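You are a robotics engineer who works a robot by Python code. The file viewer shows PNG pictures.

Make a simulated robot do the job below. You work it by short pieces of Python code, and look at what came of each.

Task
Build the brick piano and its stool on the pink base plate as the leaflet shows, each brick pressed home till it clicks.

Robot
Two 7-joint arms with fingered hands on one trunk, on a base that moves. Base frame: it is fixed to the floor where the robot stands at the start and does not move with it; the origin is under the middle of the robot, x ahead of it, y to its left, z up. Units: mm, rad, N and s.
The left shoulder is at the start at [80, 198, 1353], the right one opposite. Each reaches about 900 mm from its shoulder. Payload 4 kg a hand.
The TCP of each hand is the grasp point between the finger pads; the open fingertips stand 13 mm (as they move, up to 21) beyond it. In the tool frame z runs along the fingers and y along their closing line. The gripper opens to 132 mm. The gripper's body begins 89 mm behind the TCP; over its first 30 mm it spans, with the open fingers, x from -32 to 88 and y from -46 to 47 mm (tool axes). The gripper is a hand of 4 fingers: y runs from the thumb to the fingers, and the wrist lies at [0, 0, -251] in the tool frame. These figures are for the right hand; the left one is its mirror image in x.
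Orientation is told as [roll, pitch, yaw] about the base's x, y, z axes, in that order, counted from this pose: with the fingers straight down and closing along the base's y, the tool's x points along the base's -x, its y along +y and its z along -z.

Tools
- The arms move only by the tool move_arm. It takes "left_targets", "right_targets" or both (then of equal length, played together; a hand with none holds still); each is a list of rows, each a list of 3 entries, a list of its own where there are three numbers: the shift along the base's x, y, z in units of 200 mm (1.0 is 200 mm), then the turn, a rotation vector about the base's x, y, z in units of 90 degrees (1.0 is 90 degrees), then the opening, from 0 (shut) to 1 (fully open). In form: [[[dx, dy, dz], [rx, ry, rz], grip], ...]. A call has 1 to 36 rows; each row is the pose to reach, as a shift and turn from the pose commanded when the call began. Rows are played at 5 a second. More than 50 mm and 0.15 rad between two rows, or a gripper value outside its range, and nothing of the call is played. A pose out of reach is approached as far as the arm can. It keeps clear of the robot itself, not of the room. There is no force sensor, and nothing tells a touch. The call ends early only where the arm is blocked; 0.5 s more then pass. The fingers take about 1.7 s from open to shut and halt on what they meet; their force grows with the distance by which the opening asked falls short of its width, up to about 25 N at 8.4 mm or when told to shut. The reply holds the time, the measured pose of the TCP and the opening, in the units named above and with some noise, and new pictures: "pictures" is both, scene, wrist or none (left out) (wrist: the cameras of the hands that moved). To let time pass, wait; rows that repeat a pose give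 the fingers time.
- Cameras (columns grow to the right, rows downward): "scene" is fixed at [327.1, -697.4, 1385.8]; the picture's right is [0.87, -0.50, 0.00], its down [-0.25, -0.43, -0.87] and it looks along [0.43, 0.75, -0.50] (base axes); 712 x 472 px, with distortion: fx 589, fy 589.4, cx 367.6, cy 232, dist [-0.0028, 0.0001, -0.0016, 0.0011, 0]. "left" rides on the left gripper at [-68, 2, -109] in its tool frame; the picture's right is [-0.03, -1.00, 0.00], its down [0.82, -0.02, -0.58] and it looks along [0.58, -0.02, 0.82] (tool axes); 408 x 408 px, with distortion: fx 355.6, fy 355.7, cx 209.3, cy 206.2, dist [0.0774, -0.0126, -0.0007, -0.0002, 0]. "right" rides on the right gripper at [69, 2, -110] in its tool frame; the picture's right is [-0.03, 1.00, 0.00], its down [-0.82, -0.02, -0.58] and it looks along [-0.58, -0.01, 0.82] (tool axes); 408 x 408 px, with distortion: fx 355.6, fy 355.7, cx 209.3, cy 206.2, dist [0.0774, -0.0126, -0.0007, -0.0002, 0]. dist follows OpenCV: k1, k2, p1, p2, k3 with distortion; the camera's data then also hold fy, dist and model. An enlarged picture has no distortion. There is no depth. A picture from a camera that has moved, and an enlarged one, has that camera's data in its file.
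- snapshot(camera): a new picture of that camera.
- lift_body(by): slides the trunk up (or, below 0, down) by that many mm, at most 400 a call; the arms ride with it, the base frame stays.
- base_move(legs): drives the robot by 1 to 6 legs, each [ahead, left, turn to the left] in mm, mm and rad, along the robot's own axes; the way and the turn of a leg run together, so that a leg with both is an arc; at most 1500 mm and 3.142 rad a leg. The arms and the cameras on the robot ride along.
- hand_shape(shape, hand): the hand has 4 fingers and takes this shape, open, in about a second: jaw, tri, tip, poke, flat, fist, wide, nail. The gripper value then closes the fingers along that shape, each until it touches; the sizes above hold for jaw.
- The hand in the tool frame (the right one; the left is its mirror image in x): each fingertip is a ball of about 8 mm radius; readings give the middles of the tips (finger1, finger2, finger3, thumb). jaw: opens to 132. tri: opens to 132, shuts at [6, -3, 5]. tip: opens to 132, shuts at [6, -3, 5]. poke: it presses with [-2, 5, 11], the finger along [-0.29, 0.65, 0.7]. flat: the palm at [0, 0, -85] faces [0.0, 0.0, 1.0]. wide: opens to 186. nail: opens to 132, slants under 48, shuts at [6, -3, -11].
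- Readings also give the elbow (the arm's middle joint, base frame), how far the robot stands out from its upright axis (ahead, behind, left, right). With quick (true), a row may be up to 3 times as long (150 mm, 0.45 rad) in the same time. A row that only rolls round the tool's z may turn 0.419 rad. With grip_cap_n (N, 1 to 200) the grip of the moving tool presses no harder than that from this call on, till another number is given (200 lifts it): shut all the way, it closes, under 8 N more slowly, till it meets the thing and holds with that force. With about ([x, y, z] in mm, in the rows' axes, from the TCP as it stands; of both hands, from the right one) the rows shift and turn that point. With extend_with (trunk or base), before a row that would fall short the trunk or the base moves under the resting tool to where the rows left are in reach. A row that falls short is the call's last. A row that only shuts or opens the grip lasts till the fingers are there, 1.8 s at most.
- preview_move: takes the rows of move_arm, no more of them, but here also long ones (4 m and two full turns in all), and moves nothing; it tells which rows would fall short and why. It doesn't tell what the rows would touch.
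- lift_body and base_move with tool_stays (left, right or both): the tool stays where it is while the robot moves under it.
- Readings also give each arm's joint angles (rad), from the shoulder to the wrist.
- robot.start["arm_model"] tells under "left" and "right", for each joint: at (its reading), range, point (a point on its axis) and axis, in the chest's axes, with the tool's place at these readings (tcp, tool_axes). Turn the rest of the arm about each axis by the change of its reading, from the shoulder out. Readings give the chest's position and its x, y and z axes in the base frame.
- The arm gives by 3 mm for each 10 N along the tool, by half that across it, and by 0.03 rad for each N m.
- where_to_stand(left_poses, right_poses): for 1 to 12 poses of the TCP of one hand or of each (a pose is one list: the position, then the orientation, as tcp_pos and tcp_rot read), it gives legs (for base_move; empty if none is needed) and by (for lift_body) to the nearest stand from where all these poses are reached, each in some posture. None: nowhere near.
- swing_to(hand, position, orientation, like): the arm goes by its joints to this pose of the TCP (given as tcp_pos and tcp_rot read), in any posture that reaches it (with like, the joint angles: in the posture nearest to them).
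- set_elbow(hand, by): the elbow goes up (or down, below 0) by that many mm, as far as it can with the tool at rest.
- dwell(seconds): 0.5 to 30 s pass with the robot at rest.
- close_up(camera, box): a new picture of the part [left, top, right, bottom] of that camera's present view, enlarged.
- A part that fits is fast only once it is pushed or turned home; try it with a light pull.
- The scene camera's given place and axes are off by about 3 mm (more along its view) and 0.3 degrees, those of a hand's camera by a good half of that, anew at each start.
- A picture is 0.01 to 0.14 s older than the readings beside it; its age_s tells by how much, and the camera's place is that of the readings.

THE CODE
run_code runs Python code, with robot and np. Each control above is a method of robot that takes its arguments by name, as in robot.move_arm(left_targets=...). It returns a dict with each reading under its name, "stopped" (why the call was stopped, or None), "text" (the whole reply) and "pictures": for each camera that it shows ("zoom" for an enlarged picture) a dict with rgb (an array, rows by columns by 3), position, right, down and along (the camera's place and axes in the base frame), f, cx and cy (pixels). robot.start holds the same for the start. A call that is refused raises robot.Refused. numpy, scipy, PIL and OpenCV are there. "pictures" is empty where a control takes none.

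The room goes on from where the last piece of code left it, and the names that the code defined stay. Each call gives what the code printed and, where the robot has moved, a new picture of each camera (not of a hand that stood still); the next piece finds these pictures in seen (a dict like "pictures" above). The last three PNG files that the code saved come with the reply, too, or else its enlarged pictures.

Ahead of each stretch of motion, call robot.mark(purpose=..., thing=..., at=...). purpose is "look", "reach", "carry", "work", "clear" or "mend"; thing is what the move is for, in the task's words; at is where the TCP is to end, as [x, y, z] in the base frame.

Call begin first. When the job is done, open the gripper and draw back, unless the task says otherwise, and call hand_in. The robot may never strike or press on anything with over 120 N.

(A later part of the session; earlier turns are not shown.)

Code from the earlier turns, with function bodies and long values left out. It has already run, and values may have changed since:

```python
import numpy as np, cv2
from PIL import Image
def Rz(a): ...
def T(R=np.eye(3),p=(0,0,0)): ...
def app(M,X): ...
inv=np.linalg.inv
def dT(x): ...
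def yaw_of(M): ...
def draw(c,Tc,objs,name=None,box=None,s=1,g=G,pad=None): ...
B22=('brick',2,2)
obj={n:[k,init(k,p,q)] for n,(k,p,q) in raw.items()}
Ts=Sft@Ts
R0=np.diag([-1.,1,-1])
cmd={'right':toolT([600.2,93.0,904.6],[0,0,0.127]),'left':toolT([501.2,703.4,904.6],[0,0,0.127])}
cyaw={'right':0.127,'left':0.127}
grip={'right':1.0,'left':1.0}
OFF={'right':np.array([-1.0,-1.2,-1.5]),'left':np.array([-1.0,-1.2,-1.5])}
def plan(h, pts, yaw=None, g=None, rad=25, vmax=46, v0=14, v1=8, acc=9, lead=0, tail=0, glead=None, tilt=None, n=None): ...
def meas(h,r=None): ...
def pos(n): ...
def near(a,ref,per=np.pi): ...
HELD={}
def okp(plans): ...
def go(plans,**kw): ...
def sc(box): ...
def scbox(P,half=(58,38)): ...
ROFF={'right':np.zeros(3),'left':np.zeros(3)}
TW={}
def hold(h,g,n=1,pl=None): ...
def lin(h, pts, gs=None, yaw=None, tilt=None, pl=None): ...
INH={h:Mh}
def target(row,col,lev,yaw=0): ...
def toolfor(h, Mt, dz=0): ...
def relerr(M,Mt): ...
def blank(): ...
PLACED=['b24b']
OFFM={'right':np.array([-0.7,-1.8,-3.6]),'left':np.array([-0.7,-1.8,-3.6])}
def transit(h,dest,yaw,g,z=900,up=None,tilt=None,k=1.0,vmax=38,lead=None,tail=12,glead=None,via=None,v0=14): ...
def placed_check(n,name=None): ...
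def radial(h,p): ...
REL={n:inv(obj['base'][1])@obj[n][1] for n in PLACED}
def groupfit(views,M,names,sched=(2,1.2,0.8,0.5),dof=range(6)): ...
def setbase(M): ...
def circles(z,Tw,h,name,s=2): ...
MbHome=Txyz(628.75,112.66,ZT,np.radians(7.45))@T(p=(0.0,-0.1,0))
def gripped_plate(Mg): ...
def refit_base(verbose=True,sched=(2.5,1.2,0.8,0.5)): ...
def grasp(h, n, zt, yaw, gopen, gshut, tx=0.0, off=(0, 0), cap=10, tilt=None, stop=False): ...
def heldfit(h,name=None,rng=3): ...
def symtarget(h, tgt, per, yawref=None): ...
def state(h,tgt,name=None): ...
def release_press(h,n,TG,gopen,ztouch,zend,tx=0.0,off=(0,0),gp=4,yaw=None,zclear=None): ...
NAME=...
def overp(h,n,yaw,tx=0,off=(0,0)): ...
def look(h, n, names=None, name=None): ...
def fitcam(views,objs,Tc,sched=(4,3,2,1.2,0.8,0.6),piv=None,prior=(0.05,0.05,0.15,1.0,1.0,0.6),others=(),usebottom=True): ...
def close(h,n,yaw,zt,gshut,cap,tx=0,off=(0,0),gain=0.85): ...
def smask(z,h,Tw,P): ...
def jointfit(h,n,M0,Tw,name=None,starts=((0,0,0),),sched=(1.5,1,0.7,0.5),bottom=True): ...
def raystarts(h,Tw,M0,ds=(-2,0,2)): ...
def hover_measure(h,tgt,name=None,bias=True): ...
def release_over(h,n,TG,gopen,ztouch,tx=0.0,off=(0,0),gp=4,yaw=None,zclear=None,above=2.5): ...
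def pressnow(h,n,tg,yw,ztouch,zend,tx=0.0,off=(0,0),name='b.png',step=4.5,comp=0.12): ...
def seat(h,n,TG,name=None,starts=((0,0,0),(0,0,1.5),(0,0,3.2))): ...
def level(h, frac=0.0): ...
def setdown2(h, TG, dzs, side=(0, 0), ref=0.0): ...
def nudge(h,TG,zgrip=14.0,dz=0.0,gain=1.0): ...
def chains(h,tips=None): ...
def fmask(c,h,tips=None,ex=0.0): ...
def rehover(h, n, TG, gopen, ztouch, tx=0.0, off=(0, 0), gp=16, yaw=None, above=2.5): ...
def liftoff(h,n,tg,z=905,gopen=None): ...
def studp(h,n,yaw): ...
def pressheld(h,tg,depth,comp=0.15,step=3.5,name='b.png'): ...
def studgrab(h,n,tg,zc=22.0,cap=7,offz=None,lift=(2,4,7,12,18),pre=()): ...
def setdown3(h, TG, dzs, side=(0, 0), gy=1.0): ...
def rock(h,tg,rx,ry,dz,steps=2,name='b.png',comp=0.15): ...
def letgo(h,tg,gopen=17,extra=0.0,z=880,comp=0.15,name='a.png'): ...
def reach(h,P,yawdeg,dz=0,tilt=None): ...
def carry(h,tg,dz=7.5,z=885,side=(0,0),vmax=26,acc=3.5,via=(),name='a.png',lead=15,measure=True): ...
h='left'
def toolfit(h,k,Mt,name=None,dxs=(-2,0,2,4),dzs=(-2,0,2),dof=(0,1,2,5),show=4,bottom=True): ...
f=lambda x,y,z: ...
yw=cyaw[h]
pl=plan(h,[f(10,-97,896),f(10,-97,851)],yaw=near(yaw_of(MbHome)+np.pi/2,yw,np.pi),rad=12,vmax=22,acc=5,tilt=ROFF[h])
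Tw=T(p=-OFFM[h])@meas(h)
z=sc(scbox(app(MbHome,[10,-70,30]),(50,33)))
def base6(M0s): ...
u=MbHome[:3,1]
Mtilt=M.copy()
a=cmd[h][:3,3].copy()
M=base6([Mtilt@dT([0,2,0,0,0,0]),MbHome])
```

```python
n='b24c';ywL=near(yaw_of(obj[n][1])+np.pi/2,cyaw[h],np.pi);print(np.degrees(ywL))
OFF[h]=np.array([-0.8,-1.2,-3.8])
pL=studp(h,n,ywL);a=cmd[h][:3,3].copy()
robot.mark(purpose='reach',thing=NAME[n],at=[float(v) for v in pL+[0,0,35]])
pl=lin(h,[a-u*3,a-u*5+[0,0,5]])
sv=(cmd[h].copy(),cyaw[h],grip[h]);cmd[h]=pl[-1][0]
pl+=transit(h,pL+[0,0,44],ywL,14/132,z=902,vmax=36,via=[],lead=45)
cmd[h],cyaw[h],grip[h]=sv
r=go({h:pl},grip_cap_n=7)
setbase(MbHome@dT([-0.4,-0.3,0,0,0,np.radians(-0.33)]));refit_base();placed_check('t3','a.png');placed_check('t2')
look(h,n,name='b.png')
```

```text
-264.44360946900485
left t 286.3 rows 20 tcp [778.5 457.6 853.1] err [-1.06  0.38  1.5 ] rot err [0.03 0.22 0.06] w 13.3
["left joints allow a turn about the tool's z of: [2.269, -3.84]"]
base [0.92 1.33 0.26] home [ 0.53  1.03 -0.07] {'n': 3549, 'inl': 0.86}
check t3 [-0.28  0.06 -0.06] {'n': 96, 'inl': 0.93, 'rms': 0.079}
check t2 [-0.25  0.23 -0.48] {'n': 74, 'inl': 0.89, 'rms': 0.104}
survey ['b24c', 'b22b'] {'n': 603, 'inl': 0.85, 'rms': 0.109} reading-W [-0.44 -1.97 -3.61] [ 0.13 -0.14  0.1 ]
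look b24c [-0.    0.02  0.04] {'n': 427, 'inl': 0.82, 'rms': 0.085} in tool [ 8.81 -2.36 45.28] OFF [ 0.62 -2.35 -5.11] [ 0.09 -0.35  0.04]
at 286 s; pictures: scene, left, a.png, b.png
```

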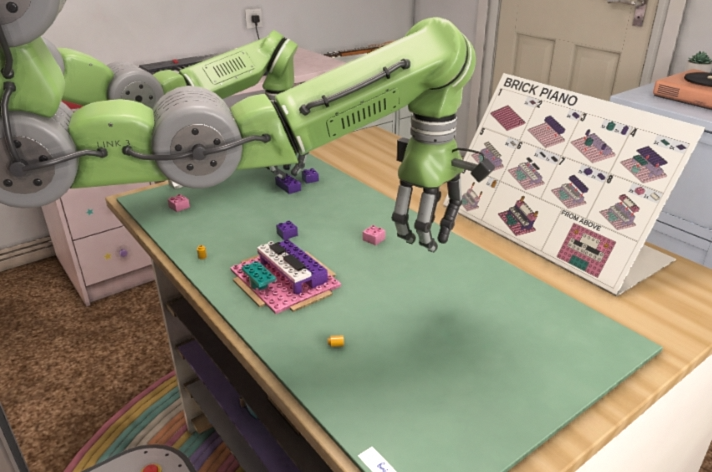

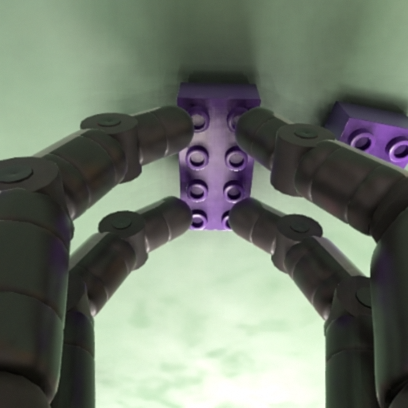

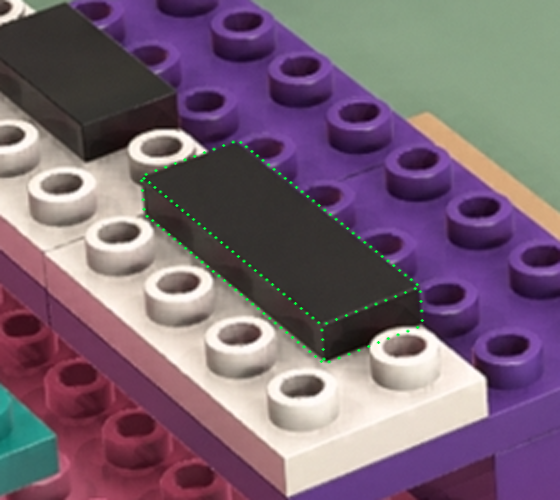

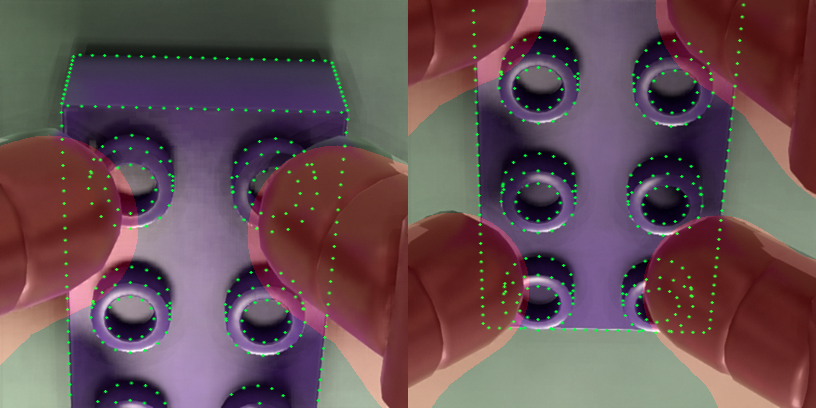

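```python
def approach(h,n,zs,txy,gain=0.8,offz=-4.0,g=None):
    # lower with a lateral correction so that the part's origin comes to txy in the tool frame
    v=(inv(TW[h])@obj[n][1])[:3,3];d=TW[h][:3,:3]@np.r_[v[:2]-np.array(txy),0];d[2]=0
    p=np.r_[(cmd[h][:3,3]+d*gain)[:2],pos(n)[2]+offz]
    r=go({h:lin(h,[p+[0,0,z] for z in zs],None if g is None else [g/132]*len(zs))});print(r[h+'_fingertips'])
    look(h,n);return (inv(TW[h])@obj[n][1])[:3,3]
v=approach(h,n,(42,39.3),(7.5,-0.4));blank()
```

```text
left t 287.4 rows 2 tcp [777.6 455.4 848.9] err [-3.62 -0.92  2.2 ] rot err [-0.08  0.2   0.06] w 13.3
["left joints allow a turn about the tool's z of: [2.269, -3.84]"]
[[-17.6, 13.6, 6.3], [17.8, 15.0, 5.3], [18.0, -15.5, 5.8], [-18.0, -14.8, 4.7]]
survey ['b24c', 'b22b'] {'n': 592, 'inl': 0.87, 'rms': 0.091} reading-W [-1.81 -2.7  -3.49] [ 0.09 -0.08  0.08]
look b24c [-0.    0.    0.04] {'n': 427, 'inl': 0.83, 'rms': 0.089} in tool [ 7.24 -1.94 40.98] OFF [ 1.81 -1.78 -5.69] [ 0.17 -0.29  0.02]
at 287 s; pictures: scene, left
```

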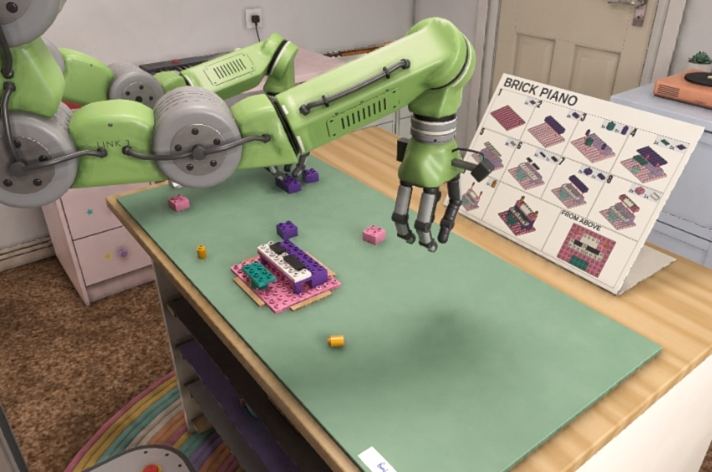

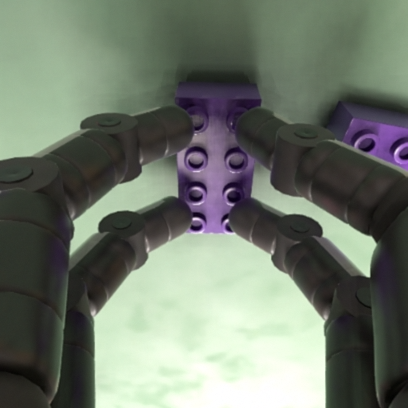

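```python
v=approach(h,n,(40.5,38.3),(7.5,-0.3),gain=1.0);blank()
```

```text
left t 288.0 rows 2 tcp [781.1 455.8 846.8] err [-1.73 -0.94  1.1 ] rot err [-0.08  0.2   0.06] w 13.3
["left joints allow a turn about the tool's z of: [2.269, -3.84]"]
[[-17.6, 13.6, 6.3], [17.8, 15.0, 5.3], [18.0, -15.5, 5.8], [-18.0, -14.8, 4.7]]
survey ['b24c', 'b22b'] {'n': 591, 'inl': 0.86, 'rms': 0.095} reading-W [-0.97 -2.81 -3.94] [ 0.12 -0.1   0.09]
look b24c [-0.02 -0.    0.  ] {'n': 423, 'inl': 0.82, 'rms': 0.095} in tool [ 7.47  0.77 39.35] OFF [ 0.76 -1.87 -5.04] [ 0.2  -0.31  0.04]
at 288 s; pictures: scene
```

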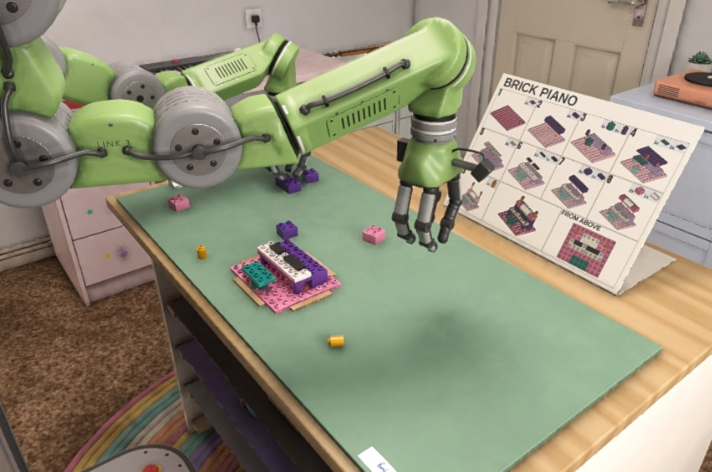

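```python
OFF[h][0]=1.4
def studgrab(h,n,tg,zc=22.0,cap=7,offz=None,lift=(2,4,7,12,18),pre=(),p=None,g=4):
    yw=cyaw[h]
    if offz is not None: OFF[h][2]=offz
    p=studp(h,n,yw) if p is None else p;O=OFF[h].copy()
    pl=lin(h,[p+[0,0,z] for z in list(pre)+[zc+0.4,zc]],[grip[h]]*(2+len(pre)))
    pl+=hold(h,g/132,2,pl)
    r=go({h:pl},grip_cap_n=cap);print(r[h+'_fingertips'])
    look(h,n);OFF[h]=O
    HELD[h]=n;INH[h]=inv(TW[h])@obj[n][1];a=cmd[h][:3,3].copy()
    robot.mark(purpose='carry',thing=NAME[n],at=[float(v) for v in target(*tg)[:3,3]+[0,0,zc]])
    r=go({h:lin(h,[a+[0,0,z] for z in lift])});print(r[h+'_fingertips'])
    return heldfit(h,'a.png')
studgrab(h,n,(1.5,4.5,25.6),zc=34.6,offz=-4.7,cap=7)
```

```text
left t 289.6 rows 4 tcp [781.3 456.  845. ] err [-0.44 -0.57  3.7 ] rot err [ 0.05 -0.01 -0.06] w 8.0
["left joints allow a turn about the tool's z of: [2.269, -3.84]"]
[[-18.3, 4.7, 1.8], [17.6, 15.8, 6.8], [18.3, -11.8, 5.6], [-18.2, -8.7, 4.1]]
survey ['b24c', 'b22b'] {'n': 399, 'inl': 0.88, 'rms': 0.097} reading-W [-1.44 -2.43 -4.19] [ 0.14 -0.15  0.06]
look b24c [-0.03 -0.01 -0.04] {'n': 267, 'inl': 0.86, 'rms': 0.091} in tool [ 7.31  1.57 37.8 ] OFF [-1.   -1.87 -7.89] [ 0.09 -0.14  0.12]
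left t 291.1 rows 5 tcp [779.5 455.5 859.7] err [-2.24 -1.07  0.4 ] rot err [0.04 0.1  0.06] w 7.7
["left joints allow a turn about the tool's z of: [2.269, -3.84]"]
[[-18.3, 4.7, 1.8], [17.6, 15.8, 6.8], [18.1, -12.5, 5.6], [-18.6, -7.0, 2.9]]
held b24c pos [ 6.94  1.07 38.06] change [ 0.5   0.36 -0.26  1.1  -0.46 -0.05] {'n': 264, 'inl': 0.86, 'rms': 0.071}
at 291 s; pictures: scene, left, a.png
```

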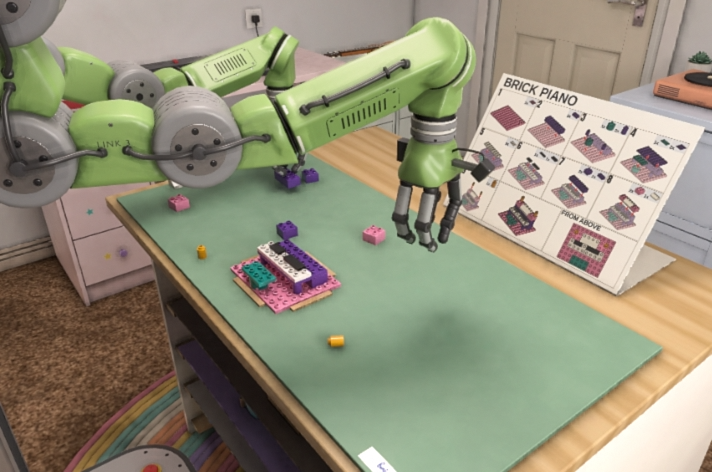

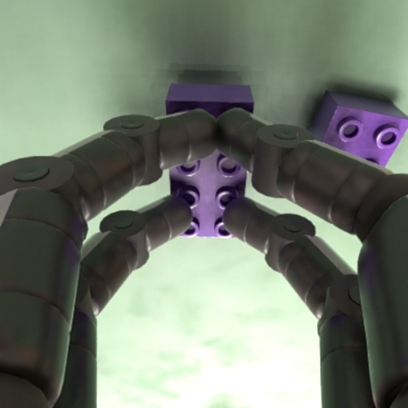

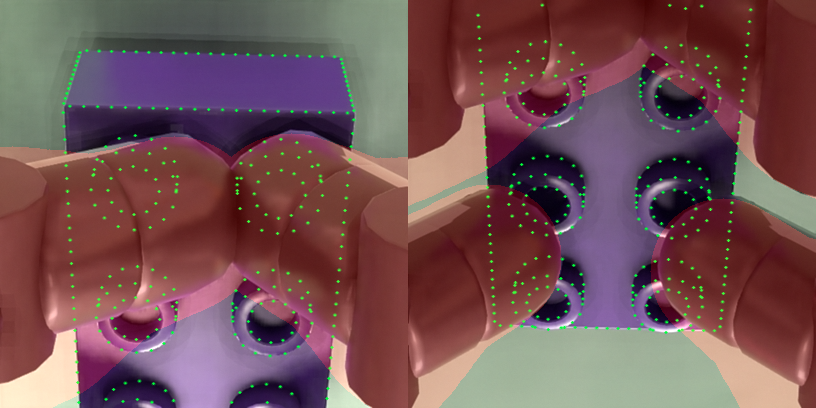

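```python
a=cmd[h][:3,3].copy();ty=cmd[h][:3,1]
robot.mark(purpose='mend',thing=NAME[n],at=[float(v) for v in a-[0,0,18]])
pl=lin(h,[a-[0,0,z] for z in (7,12,14.5)])
pl+=lin(h,[a-[0,0,14],a-[0,0,13.5]+ty*1.0,a-[0,0,14.8]+ty*1.5],[16/132]*3,pl=pl)
r=go({h:pl});print(r[h+'_fingertips']);del HELD[h]
look(h,n,name='a.png')
```

```text
left t 293.2 rows 6 tcp [777.7 455.3 846.1] err [-2.54 -1.12  1.6 ] rot err [0.09 0.22 0.11] w 16.8
["left joints allow a turn about the tool's z of: [2.269, -3.84]"]
[[-17.6, 15.9, 5.6], [18.0, 16.0, 5.0], [17.3, -15.8, 4.9], [-18.5, -15.8, 4.6]]
survey ['b24c', 'b22b'] {'n': 469, 'inl': 0.75, 'rms': 0.099} reading-W [-1.94 -3.99 -3.4 ] [ 0.03  0.03 -0.03]
look b24c [ 0.02 -0.    0.03] {'n': 467, 'inl': 0.81, 'rms': 0.091} in tool [ 8.56 -1.44 38.07] OFF [ 0.61 -2.87 -5.  ] [-0.06 -0.19 -0.15]
at 293 s; pictures: scene, left, a.png
```

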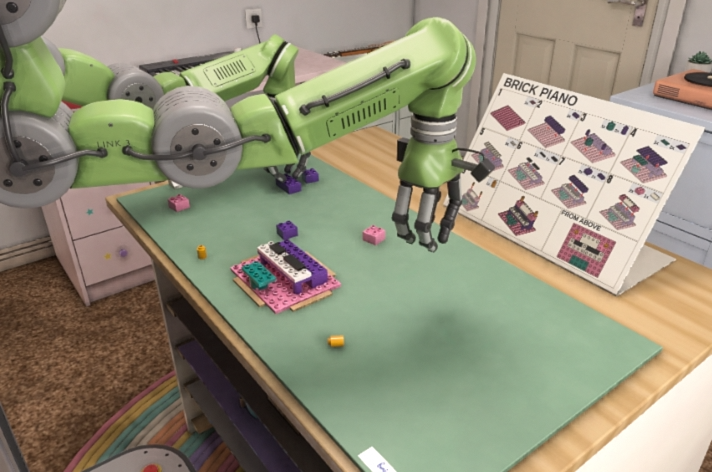

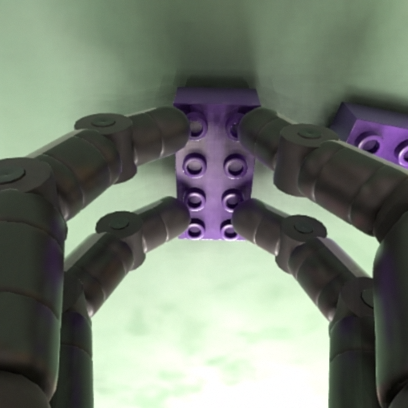

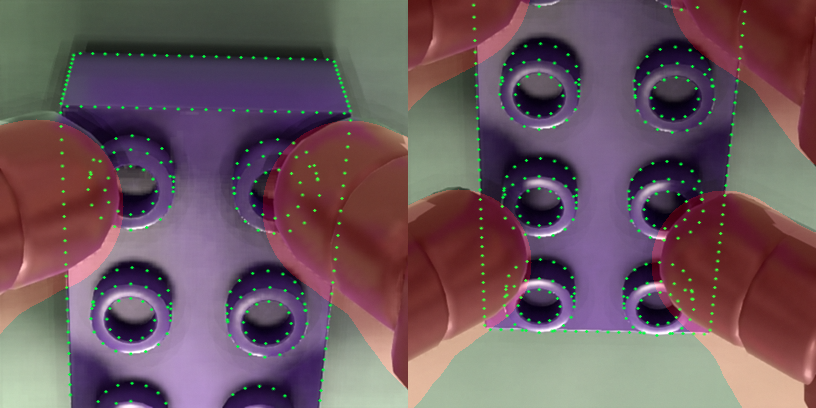

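```python
a=cmd[h][:3,3].copy()
pl=lin(h,[a-[0,0,0.3],a-[0,0,2.0],a-[0,0,3.6]],[12.5/132]*3);pl+=hold(h,4/132,2,pl)
r=go({h:pl},grip_cap_n=6);print(r[h+'_fingertips'])
O=OFF[h].copy();look(h,n);OFF[h]=O
tips=np.array(r[h+'_fingertips']);assert tips[0,1]-tips[3,1]>20
HELD[h]=n;INH[h]=inv(TW[h])@obj[n][1];a=cmd[h][:3,3].copy()
robot.mark(purpose='carry',thing=NAME[n],at=[float(v) for v in target(1.5,4.5,25.6)[:3,3]+[0,0,34]])
r=go({h:lin(h,[a+[0,0,z] for z in (2,4,7,12,18)])});print(r[h+'_fingertips'])
heldfit(h,'a.png')
```

```text
left t 295.0 rows 5 tcp [778.  455.  846.2] err [-2.24 -1.42  5.3 ] rot err [-0.06 -0.02 -0.  ] w 8.8
["left joints allow a turn about the tool's z of: [2.269, -3.84]"]
[[-18.3, 13.6, 6.3], [18.1, 13.7, 6.0], [18.3, -14.0, 4.9], [-18.0, -10.7, 4.7]]
survey ['b24c', 'b22b'] {'n': 478, 'inl': 0.76, 'rms': 0.097} reading-W [-3.06 -4.93 -3.02] [ 0.12 -0.12 -0.84]
look b24c [-0.   -0.02 -0.16] {'n': 383, 'inl': 0.83, 'rms': 0.086} in tool [ 8.91  0.2  37.83] OFF [-0.82 -3.51 -8.32] [ 0.17 -0.1  -0.84]
left t 296.5 rows 5 tcp [779.9 455.5 859.7] err [-0.34 -0.92  0.8 ] rot err [-0.01  0.1  -0.  ] w 8.7
["left joints allow a turn about the tool's z of: [2.269, -3.84]"]
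[[-18.3, 13.6, 6.3], [18.1, 13.7, 6.0], [18.3, -14.0, 4.9], [-18.0, -10.7, 4.7]]
held b24c pos [ 8.7   0.01 37.96] change [ 0.18  0.21 -0.12  0.43  0.   -0.12] {'n': 379, 'inl': 0.83, 'rms': 0.076}
at 296 s; pictures: scene, left, a.png
```

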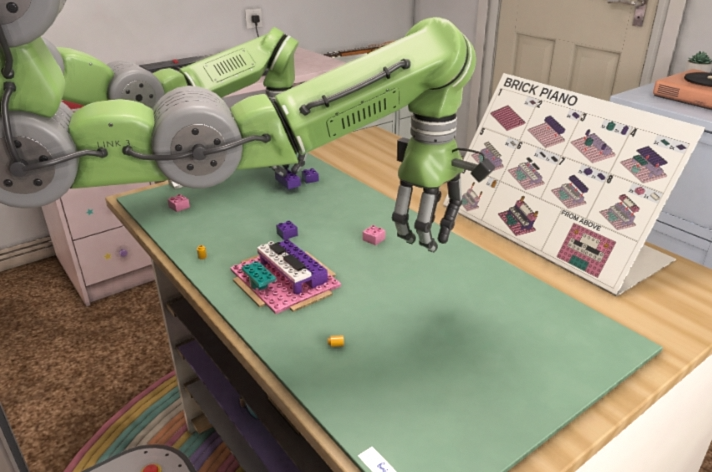

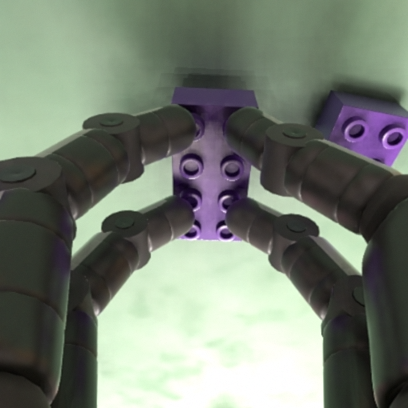

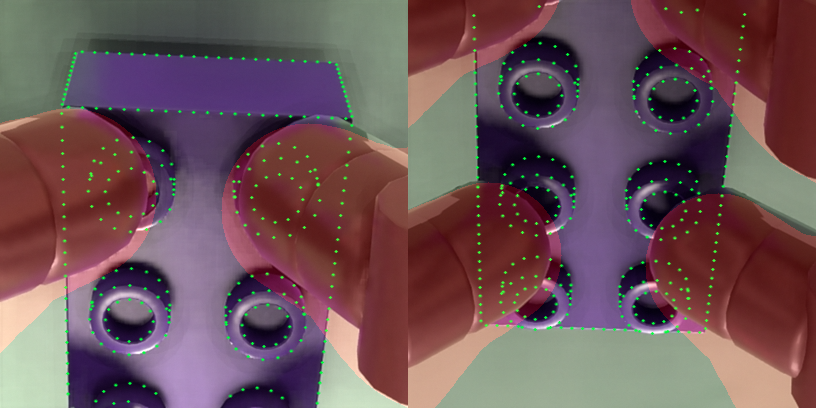

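```python
tgL=symtarget(h,(1.5,4.5,25.6),np.pi,np.radians(-262.6));print(tgL)
OFF[h]=np.array([0.6,-1.2,-4.4]);ROFF[h]=np.radians([0.1,0.1,-0.1])
TG,e=carry(h,tgL,dz=8,z=908,vmax=28,acc=4,side=(2.2,0))
```

```text
(1.5, 4.5, 25.6, np.float64(0.0))
[662.58 125.8  884.78] -261.7675121903984 [-0.42  0.33 -0.  ] [ 0.1  0.1 -0.1]
left t 300.8 rows 20 tcp [660.4 125.6 887. ] err [-2.18 -0.2   2.22] rot err [-0.12  0.07  0.02] w 8.7
["left joints allow a turn about the tool's z of: [2.967, -3.491]"]
base [ 0.04 -0.06 -0.02] home [ 0.57  0.97 -0.09] {'n': 3543, 'inl': 0.76}
held b24c pos [ 8.63 -0.14 37.88] change [ 0.15  0.08  0.08  0.   -0.15 -0.1 ] {'n': 385, 'inl': 0.91, 'rms': 0.078}
survey ['b24a', 'b24b', 'tealp', 'wpa', 'wpb', 'p44a', 'p44b', 'tealr', 'lega', 'legb', 't2', 't3', 'base'] {'n': 1698, 'inl': 0.85, 'rms': 0.106} reading-W [-1.06 -1.39 -3.06] [0.26 0.14 0.01]
>> err(plate axes) [ 1.82  0.4   9.02  0.2  -0.18 -0.36] {'n': 711, 'inl': 0.82, 'rms': 0.095} in hand [ 8.58 -0.05 37.78] give [-0.52 -0.    0.88]
at 301 s; pictures: scene, left, a.png
```

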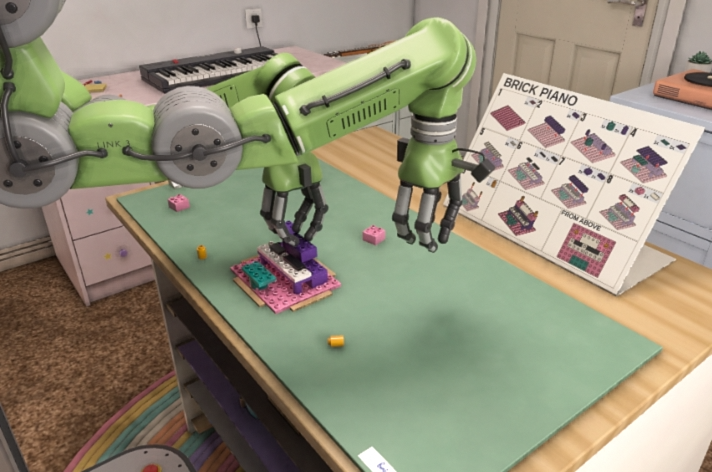

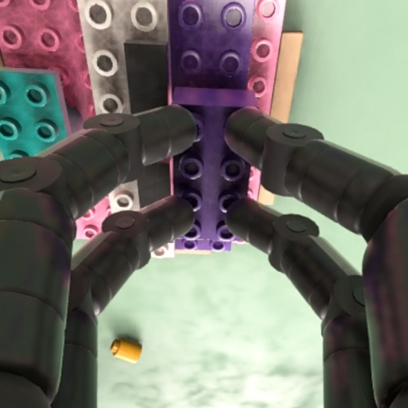

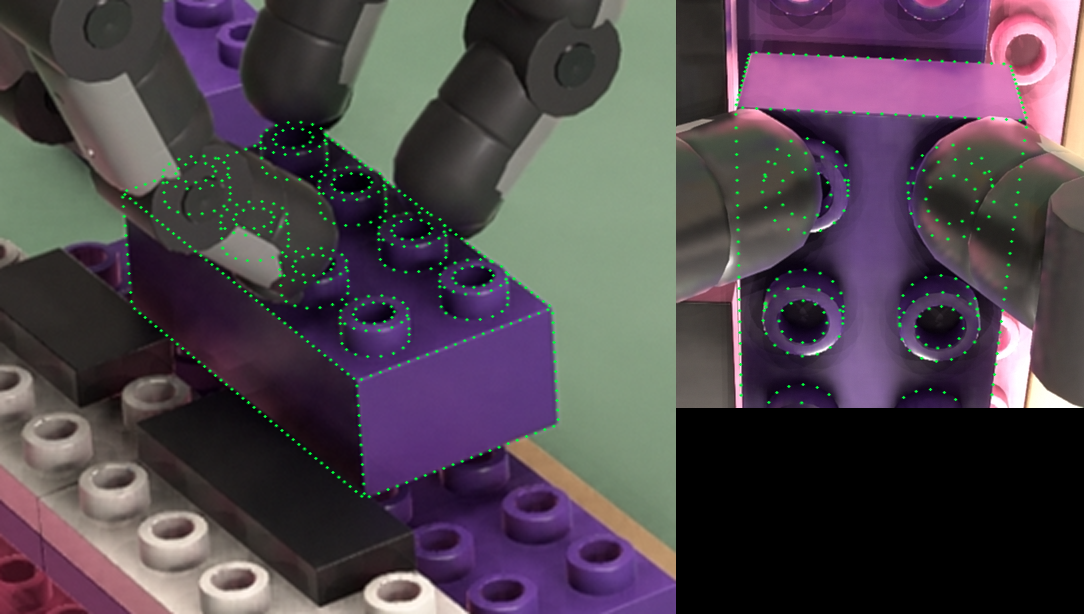

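```python
r=go({h:setdown3(h,TG,[7.5,5.6,4.2,2.8,2.0])});print(r[h+'_fingertips'])
TG,e=hover_measure(h,tgL,'a.png',bias=False)
```

```text
left t 302.0 rows 5 tcp [658.5 124.6 882.3] err [-2.27 -0.56  4.54] rot err [-0.17  0.    0.12] w 8.7
["left joints allow a turn about the tool's z of: [2.967, -3.491]"]
[[-18.3, 13.6, 6.3], [18.1, 13.7, 6.0], [18.3, -14.0, 4.9], [-17.9, -12.0, 5.0]]
base [ 0.03 -0.04 -0.  ] home [ 0.6   0.94 -0.1 ] {'n': 3543, 'inl': 0.74}
held b24c pos [ 8.61 -0.01 37.79] change [-0.04 -0.04 -0.01 -0.03  0.01 -0.1 ] {'n': 394, 'inl': 0.89, 'rms': 0.073}
survey ['b24a', 'b24b', 'tealp', 'wpa', 'wpb', 'p44a', 'p44b', 'tealr', 'lega', 'legb', 't2', 't3', 'base'] {'n': 1692, 'inl': 0.86, 'rms': 0.099} reading-W [-1.1  -1.71 -2.44] [0.2  0.07 0.02]
>> err(plate axes) [-0.22  0.05  3.78  0.26  0.12  0.04] {'n': 704, 'inl': 0.81, 'rms': 0.083} in hand [ 8.53  0.11 37.7 ] give [-0.05 -0.04  1.7 ]
at 302 s; pictures: scene, left, a.png
```

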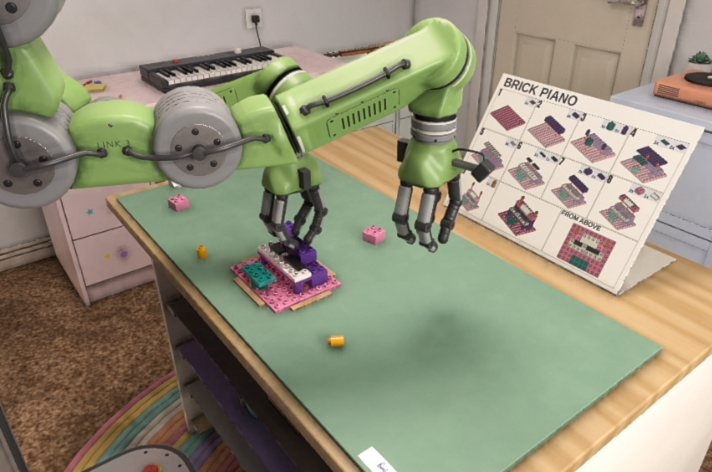

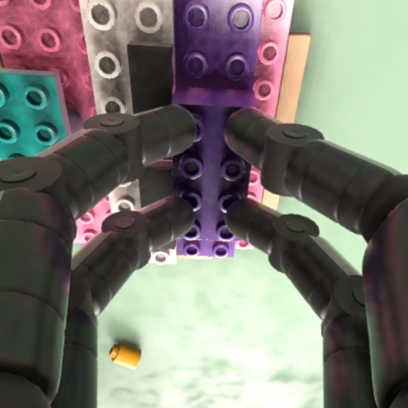

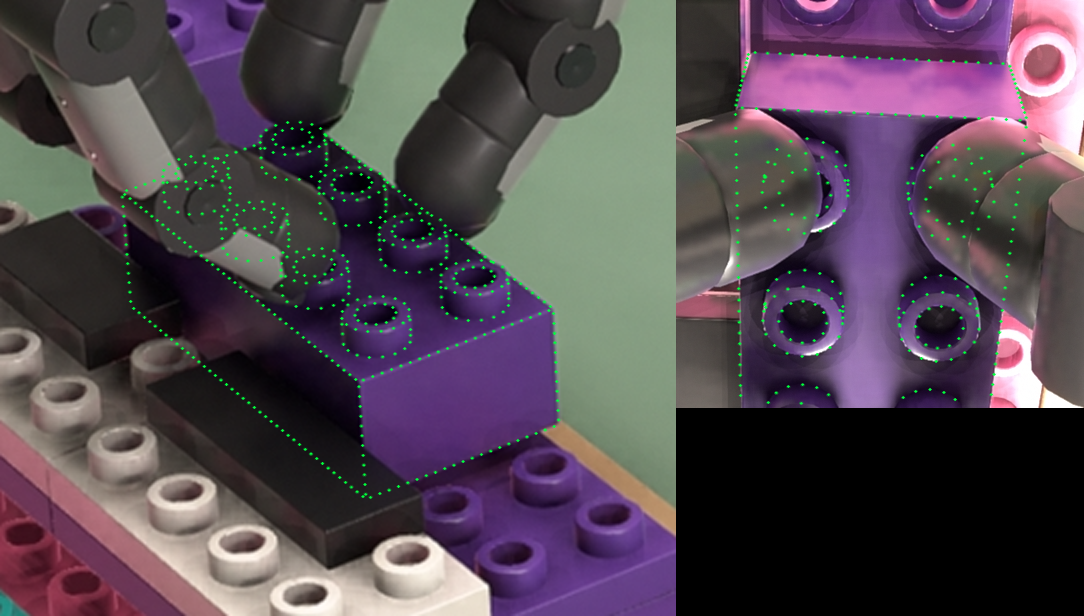

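```python
robot.mark(purpose='work',thing=NAME[n],at=[float(v) for v in cmd[h][:3,3]-[0,0,3]])
e=rock(h,tgL,1.3,0.0,20,steps=5,comp=0.15)
```

```text
left t 303.4 rows 5 tcp [658.3 123.5 876.7] err [-0.07 -3.01 18.94] rot err [-0.65 -0.56  0.17] w 11.3
["left joints allow a turn about the tool's z of: [2.967, -3.316]"]
[[-18.0, 12.9, 4.6], [17.4, 13.5, 5.1], [18.3, -14.0, 4.9], [-17.9, -12.0, 5.0]]
base [ 0.   -0.07 -0.01] home [ 0.61  0.87 -0.1 ] {'n': 3543, 'inl': 0.75}
survey ['b24a', 'b24b', 'tealp', 'wpa', 'wpb', 'p44a', 'p44b', 'tealr', 'lega', 'legb', 't2', 't3', 'base'] {'n': 1649, 'inl': 0.86, 'rms': 0.099} reading-W [-0.87 -2.5  -3.32] [0.36 0.16 0.03]
>> seat b24c [-0.25  0.07  0.05 -0.    0.4  -0.01] {'n': 654, 'inl': 0.79, 'rms': 0.091}  give [ 1.92 -1.71 16.99] force ~57 N  TCP [-0.73  8.57 36.72]
at 303 s; pictures: scene, right, left, b.png
```

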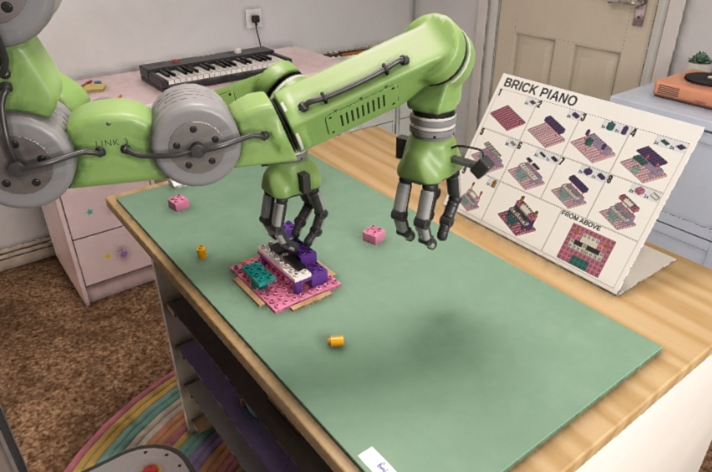

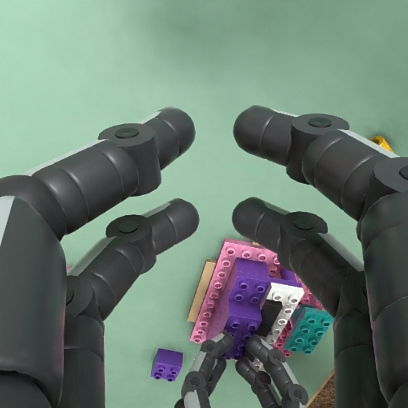

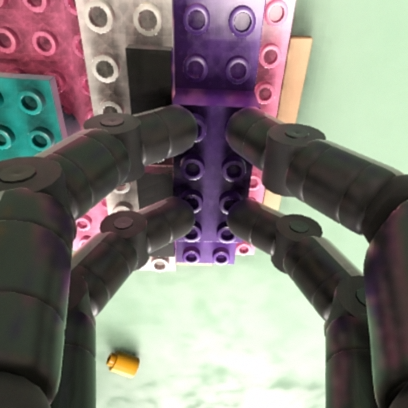

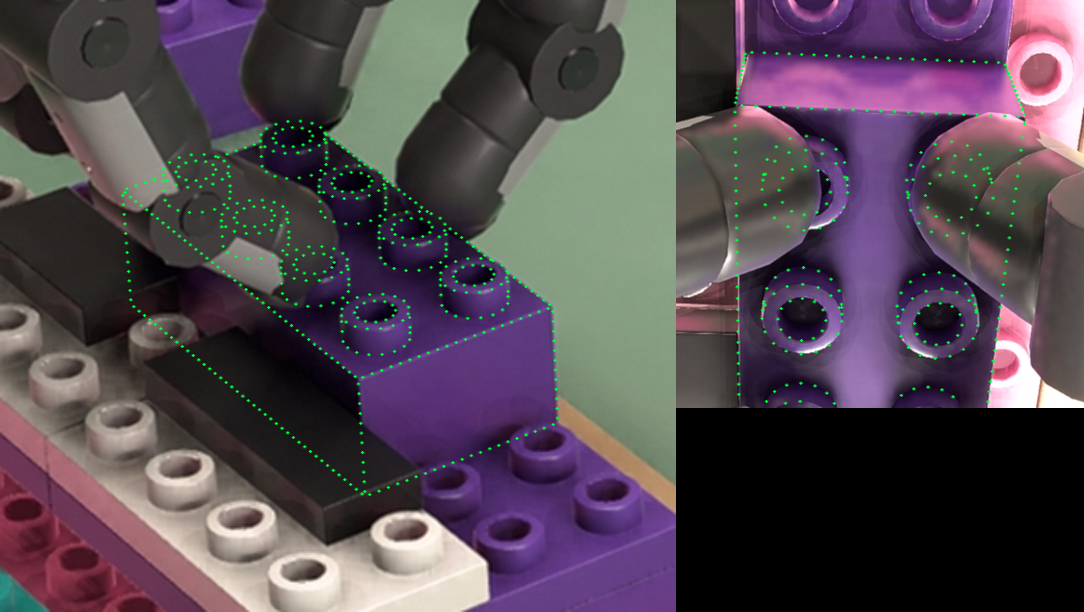

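```python
info=letgo(h,tgL,18,z=903)
assert info['inl']>0.55
n='b22a';ywL=near(yaw_of(obj[n][1]),cyaw[h],np.pi/2);print(np.degrees(ywL))
OFF[h]=np.array([0.5,-1.3,-4.6])
pL=overp(h,n,ywL,-18)
robot.mark(purpose='reach',thing=NAME[n],at=[float(v) for v in pL+[0,0,35]])
r=go({h:transit(h,pL+[0,0,44],ywL,14.5/132,z=903,vmax=32,via=[])},grip_cap_n=6)
look(h,n,name='b.png')
```

```text
left t 306.0 rows 9 tcp [657.1 123.7 904.1] err [-3.19 -1.1   1.1 ] rot err [0.04 0.23 0.08] w 19.5
["left joints allow a turn about the tool's z of: [2.967, -3.491]"]
base [ 0.02  0.02 -0.  ] home [ 0.63  0.88 -0.1 ] {'n': 3575, 'inl': 0.82}
check b24c [ 0.03 -0.06 -0.1 ] {'n': 454, 'inl': 0.77, 'rms': 0.091}
-267.74964084342616
left t 308.1 rows 8 tcp [693.9 232.2 852.8] err [-1.23 -0.99  2.  ] rot err [-0.16  0.17  0.28] w 14.4
["left joints allow a turn about the tool's z of: [2.618, -3.665]"]
survey ['b24b', 'b24c', 'wpa', 'p44b', 'legb', 'b22a', 't2'] {'n': 840, 'inl': 0.94, 'rms': 0.073} reading-W [-1.03 -2.13 -3.7 ] [ 0.02 -0.23 -0.03]
look b22a [0.   0.04 0.02] {'n': 219, 'inl': 0.89, 'rms': 0.077} in tool [-18.05  -0.18  45.17] OFF [ 0.2  -1.13 -5.7 ] [ 0.18 -0.4  -0.32]
at 308 s; pictures: scene, right, left, a.png, b.png
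```

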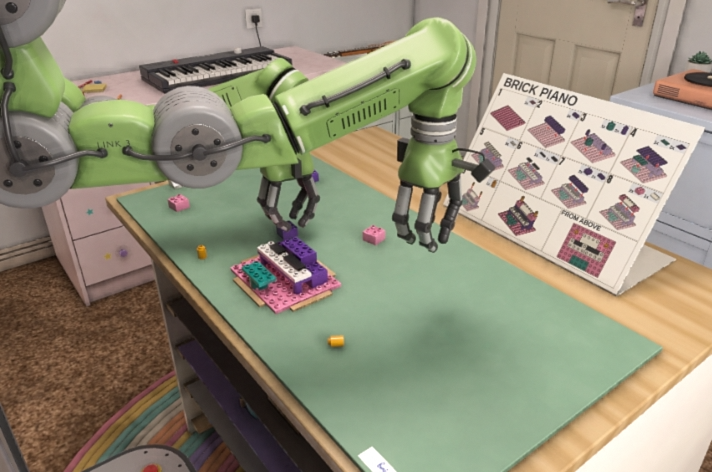

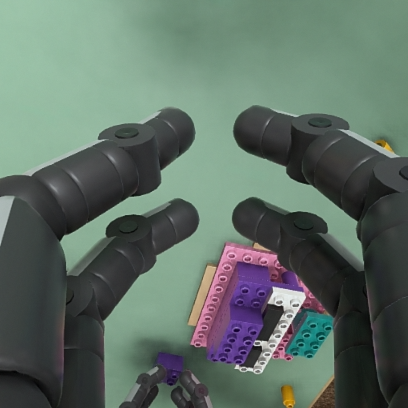

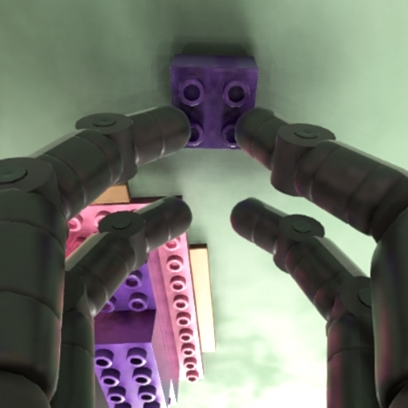

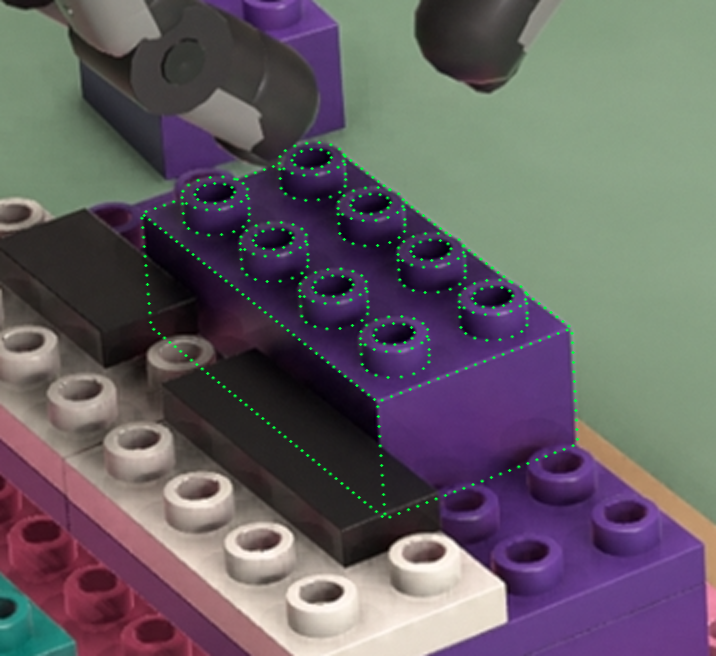

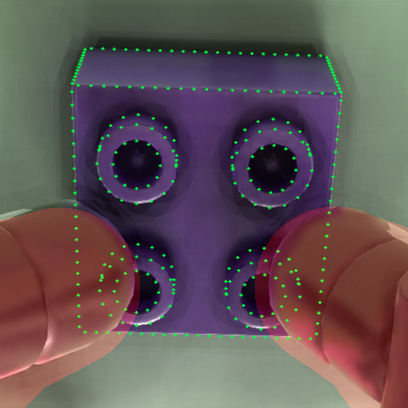

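```python
a=cmd[h][:3,3].copy();z0=pos(n)[2]-5.2
pl=lin(h,[np.r_[a[:2],z0+z] for z in (40.5,37.5,35.6)]);pl+=hold(h,2/132,2,pl)
r=go({h:pl},grip_cap_n=6);print(r[h+'_fingertips'])
O=OFF[h].copy();look(h,n,name='a.png');OFF[h]=O
z=robot.close_up(camera='right',box=[130,330,210,408])['pictures']['zoom'];Image.fromarray(z['rgb']).save('b.png')
z=sc(scbox(pos(n)+[0,0,20],(36,24)));Image.fromarray(z['rgb']).save('c.png')
```

```text
left t 310.1 rows 5 tcp [692.  231.4 843.8] err [-3.13 -1.79  2.  ] rot err [-0.16  0.17  0.28] w 2.7
["left joints allow a turn about the tool's z of: [2.618, -3.665]"]
[[-17.6, 13.9, 5.4], [18.2, 5.4, 3.8], [17.7, -5.9, 3.8], [-17.9, -9.2, 5.2]]
survey ['b24b', 'b24c', 'wpa', 'p44b', 'legb', 'b22a', 't2', 't3'] {'n': 622, 'inl': 0.74, 'rms': 0.104} reading-W [-1.98 -0.8  -1.89] [ 0.35 -0.06 -0.02]
look b22a [-1.19 -0.74 -0.18] {'n': 184, 'inl': 0.68, 'rms': 0.147} in tool [-19.63   0.16  34.25] OFF [ 1.15  0.99 -3.89] [ 0.51 -0.23 -0.3 ]
at 310 s; pictures: scene, left, a.png, b.png, c.png
```

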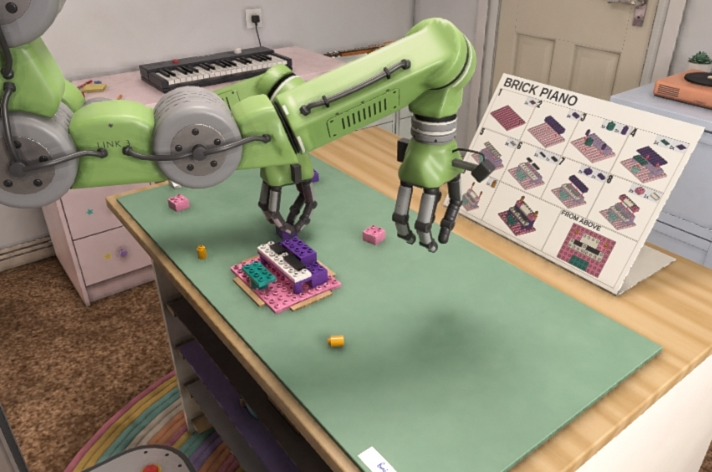

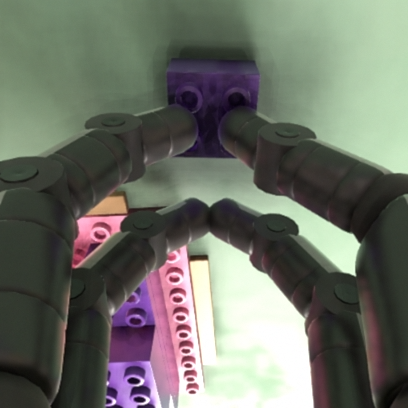

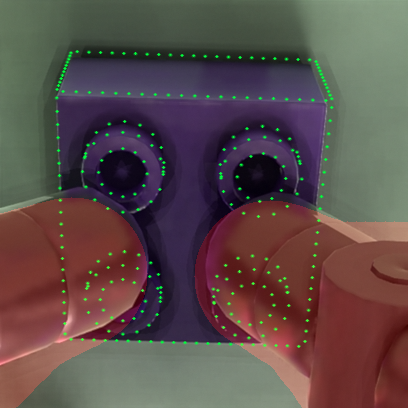

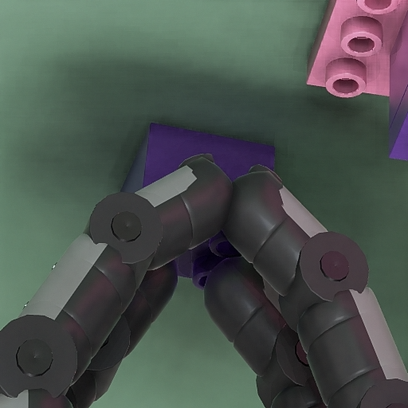

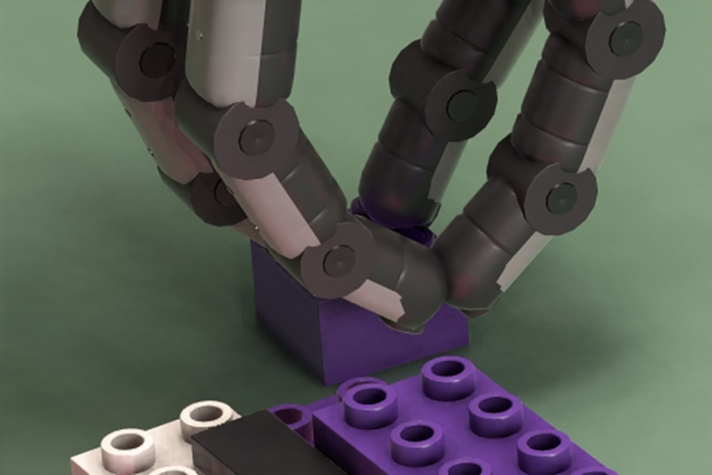

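```python
HELD[h]=n;INH[h]=inv(TW[h])@obj[n][1];a=cmd[h][:3,3].copy()
robot.mark(purpose='carry',thing=NAME[n],at=[float(v) for v in target(1.5,7.5,25.6)[:3,3]+[2,-18,34]])
r=go({h:lin(h,[a+[0,0,z] for z in (2,4,7,12,18)])});print(r[h+'_fingertips'])
INH[h][:3,3]=[-18,1,37.5]
INH[h]=toolfit(h,B22,INH[h],'a.png',dxs=(-1.5,0,1.5),dzs=(-1.5,0,1.5),dof=range(6))
heldfit(h,'a.png')
```

```text
left t 311.5 rows 5 tcp [694.6 233.4 861. ] err [-0.53  0.21  1.2 ] rot err [-0.16  0.17  0.34] w 2.0
["left joints allow a turn about the tool's z of: [2.618, -3.665]"]
[[-17.6, 13.9, 5.4], [18.4, 7.1, 3.9], [17.3, -6.0, 4.8], [-17.9, -9.2, 5.2]]
[-18.5   -0.26  36.97] [-0.    0.03 -1.  ] {'n': 183, 'inl': 0.93, 'rms': 0.043}
[-18.49  -0.24  36.99] [-0.    0.03 -1.  ] {'n': 183, 'inl': 0.92, 'rms': 0.044}
[-18.49  -0.24  36.99] [-0.    0.03 -1.  ] {'n': 183, 'inl': 0.92, 'rms': 0.044}
[-18.49  -0.24  36.99] [-0.    0.03 -1.  ] {'n': 183, 'inl': 0.92, 'rms': 0.044}
held b22a pos [-18.49  -0.2   37.  ] change [-0.06 -0.01 -0.02 -0.03  0.25 -0.03] {'n': 183, 'inl': 0.91, 'rms': 0.045}
at 312 s; pictures: scene, left, a.png
```

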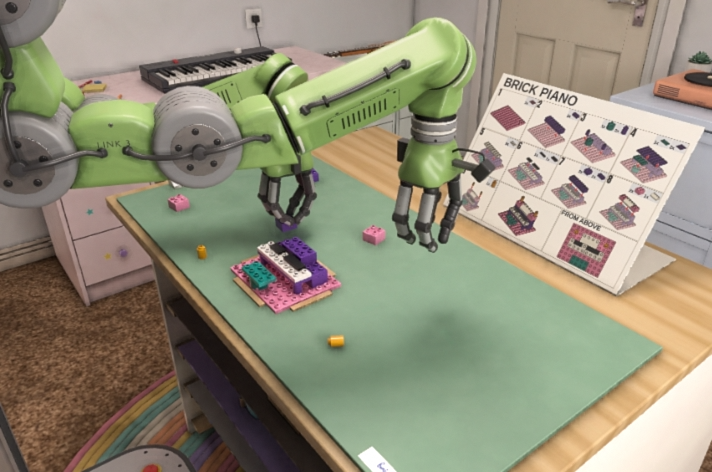

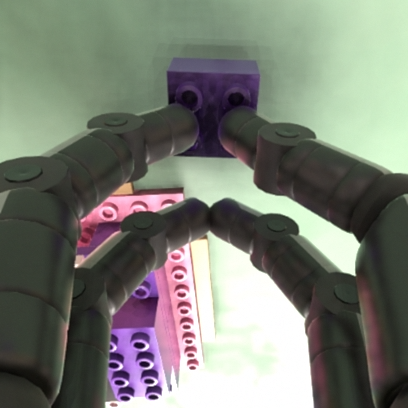

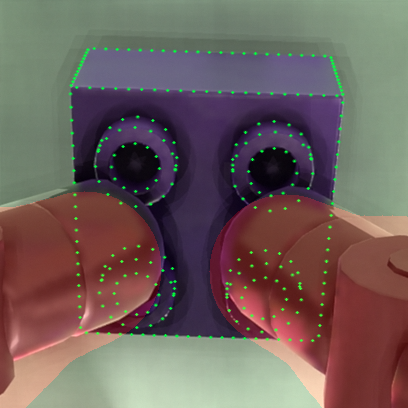

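```python
tgL=symtarget(h,(1.5,7.5,25.6),np.pi/2,np.radians(-262.6));print(tgL)
OFF[h]=np.array([0.8,-1.0,-5.0]);ROFF[h]=np.radians([0.1,0.1,-0.1])
def carry(h,tg,dz=7.5,z=885,side=(0,0),vmax=26,acc=3.5,via=(),name='a.png',lead=15,measure=True,rad=18):
    # the hand stays upright; the part's lower middle goes over the target
    TG=target(*tg);p,y,tl=toolfor(h,TG,dz);p=TG[:3,3]+[0,0,dz]+OFF[h]-Rz(y)@R0@INH[h][:3,3]+obj['base'][1][:3,:3]@np.r_[side,0];print(p,np.degrees(y),np.degrees(tl),np.degrees(ROFF[h]))
    z=max(z,p[2]+8)
    pl=plan(h,[np.r_[cmd[h][:2,3],z]]+list(via)+[np.r_[p[:2],z],p],yaw=y,rad=rad,vmax=vmax,acc=acc,v0=10,v1=7,lead=lead,tail=15,tilt=ROFF[h])
    r=go({h:pl})
    if measure: return hover_measure(h,tg,name)
TG,e=carry(h,tgL,dz=8,z=918,vmax=26,acc=4,side=(2.3,-2.6),rad=10)
```

```text
(1.5, 7.5, 25.6, np.float64(0.0))
[672.69  48.35 883.3 ] -262.773893481931 [0.05 1.78 0.  ] [ 0.1  0.1 -0.1]
left t 315.0 rows 15 tcp [671.5  45.6 884. ] err [-1.19 -2.75  0.7 ] rot err [ 0.21  0.17 -0.01] w 2.0
["left joints allow a turn about the tool's z of: [3.142, -3.142]"]
base [0.01 0.03 0.02] home [ 0.64  0.91 -0.08] {'n': 3575, 'inl': 0.7}
held b22a pos [-18.53  -0.24  37.16] change [ 0.03  0.04 -0.16  0.35 -0.04 -0.16] {'n': 182, 'inl': 0.84, 'rms': 0.097}
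survey ['b24a', 'b24c', 'tealp', 'wpb', 'p44a', 'tealr', 'lega', 't3', 'base'] {'n': 1127, 'inl': 0.83, 'rms': 0.094} reading-W [-0.1  -3.46 -3.84] [ 0.21 -0.14  0.01]
>> err(plate axes) [ 1.75 -2.61  8.12 -0.05 -1.17 -0.2 ] {'n': 270, 'inl': 0.88, 'rms': 0.094} in hand [-18.67  -0.21  36.47] give [-0.28 -0.29 -0.46]
at 315 s; pictures: scene, left, a.png
```

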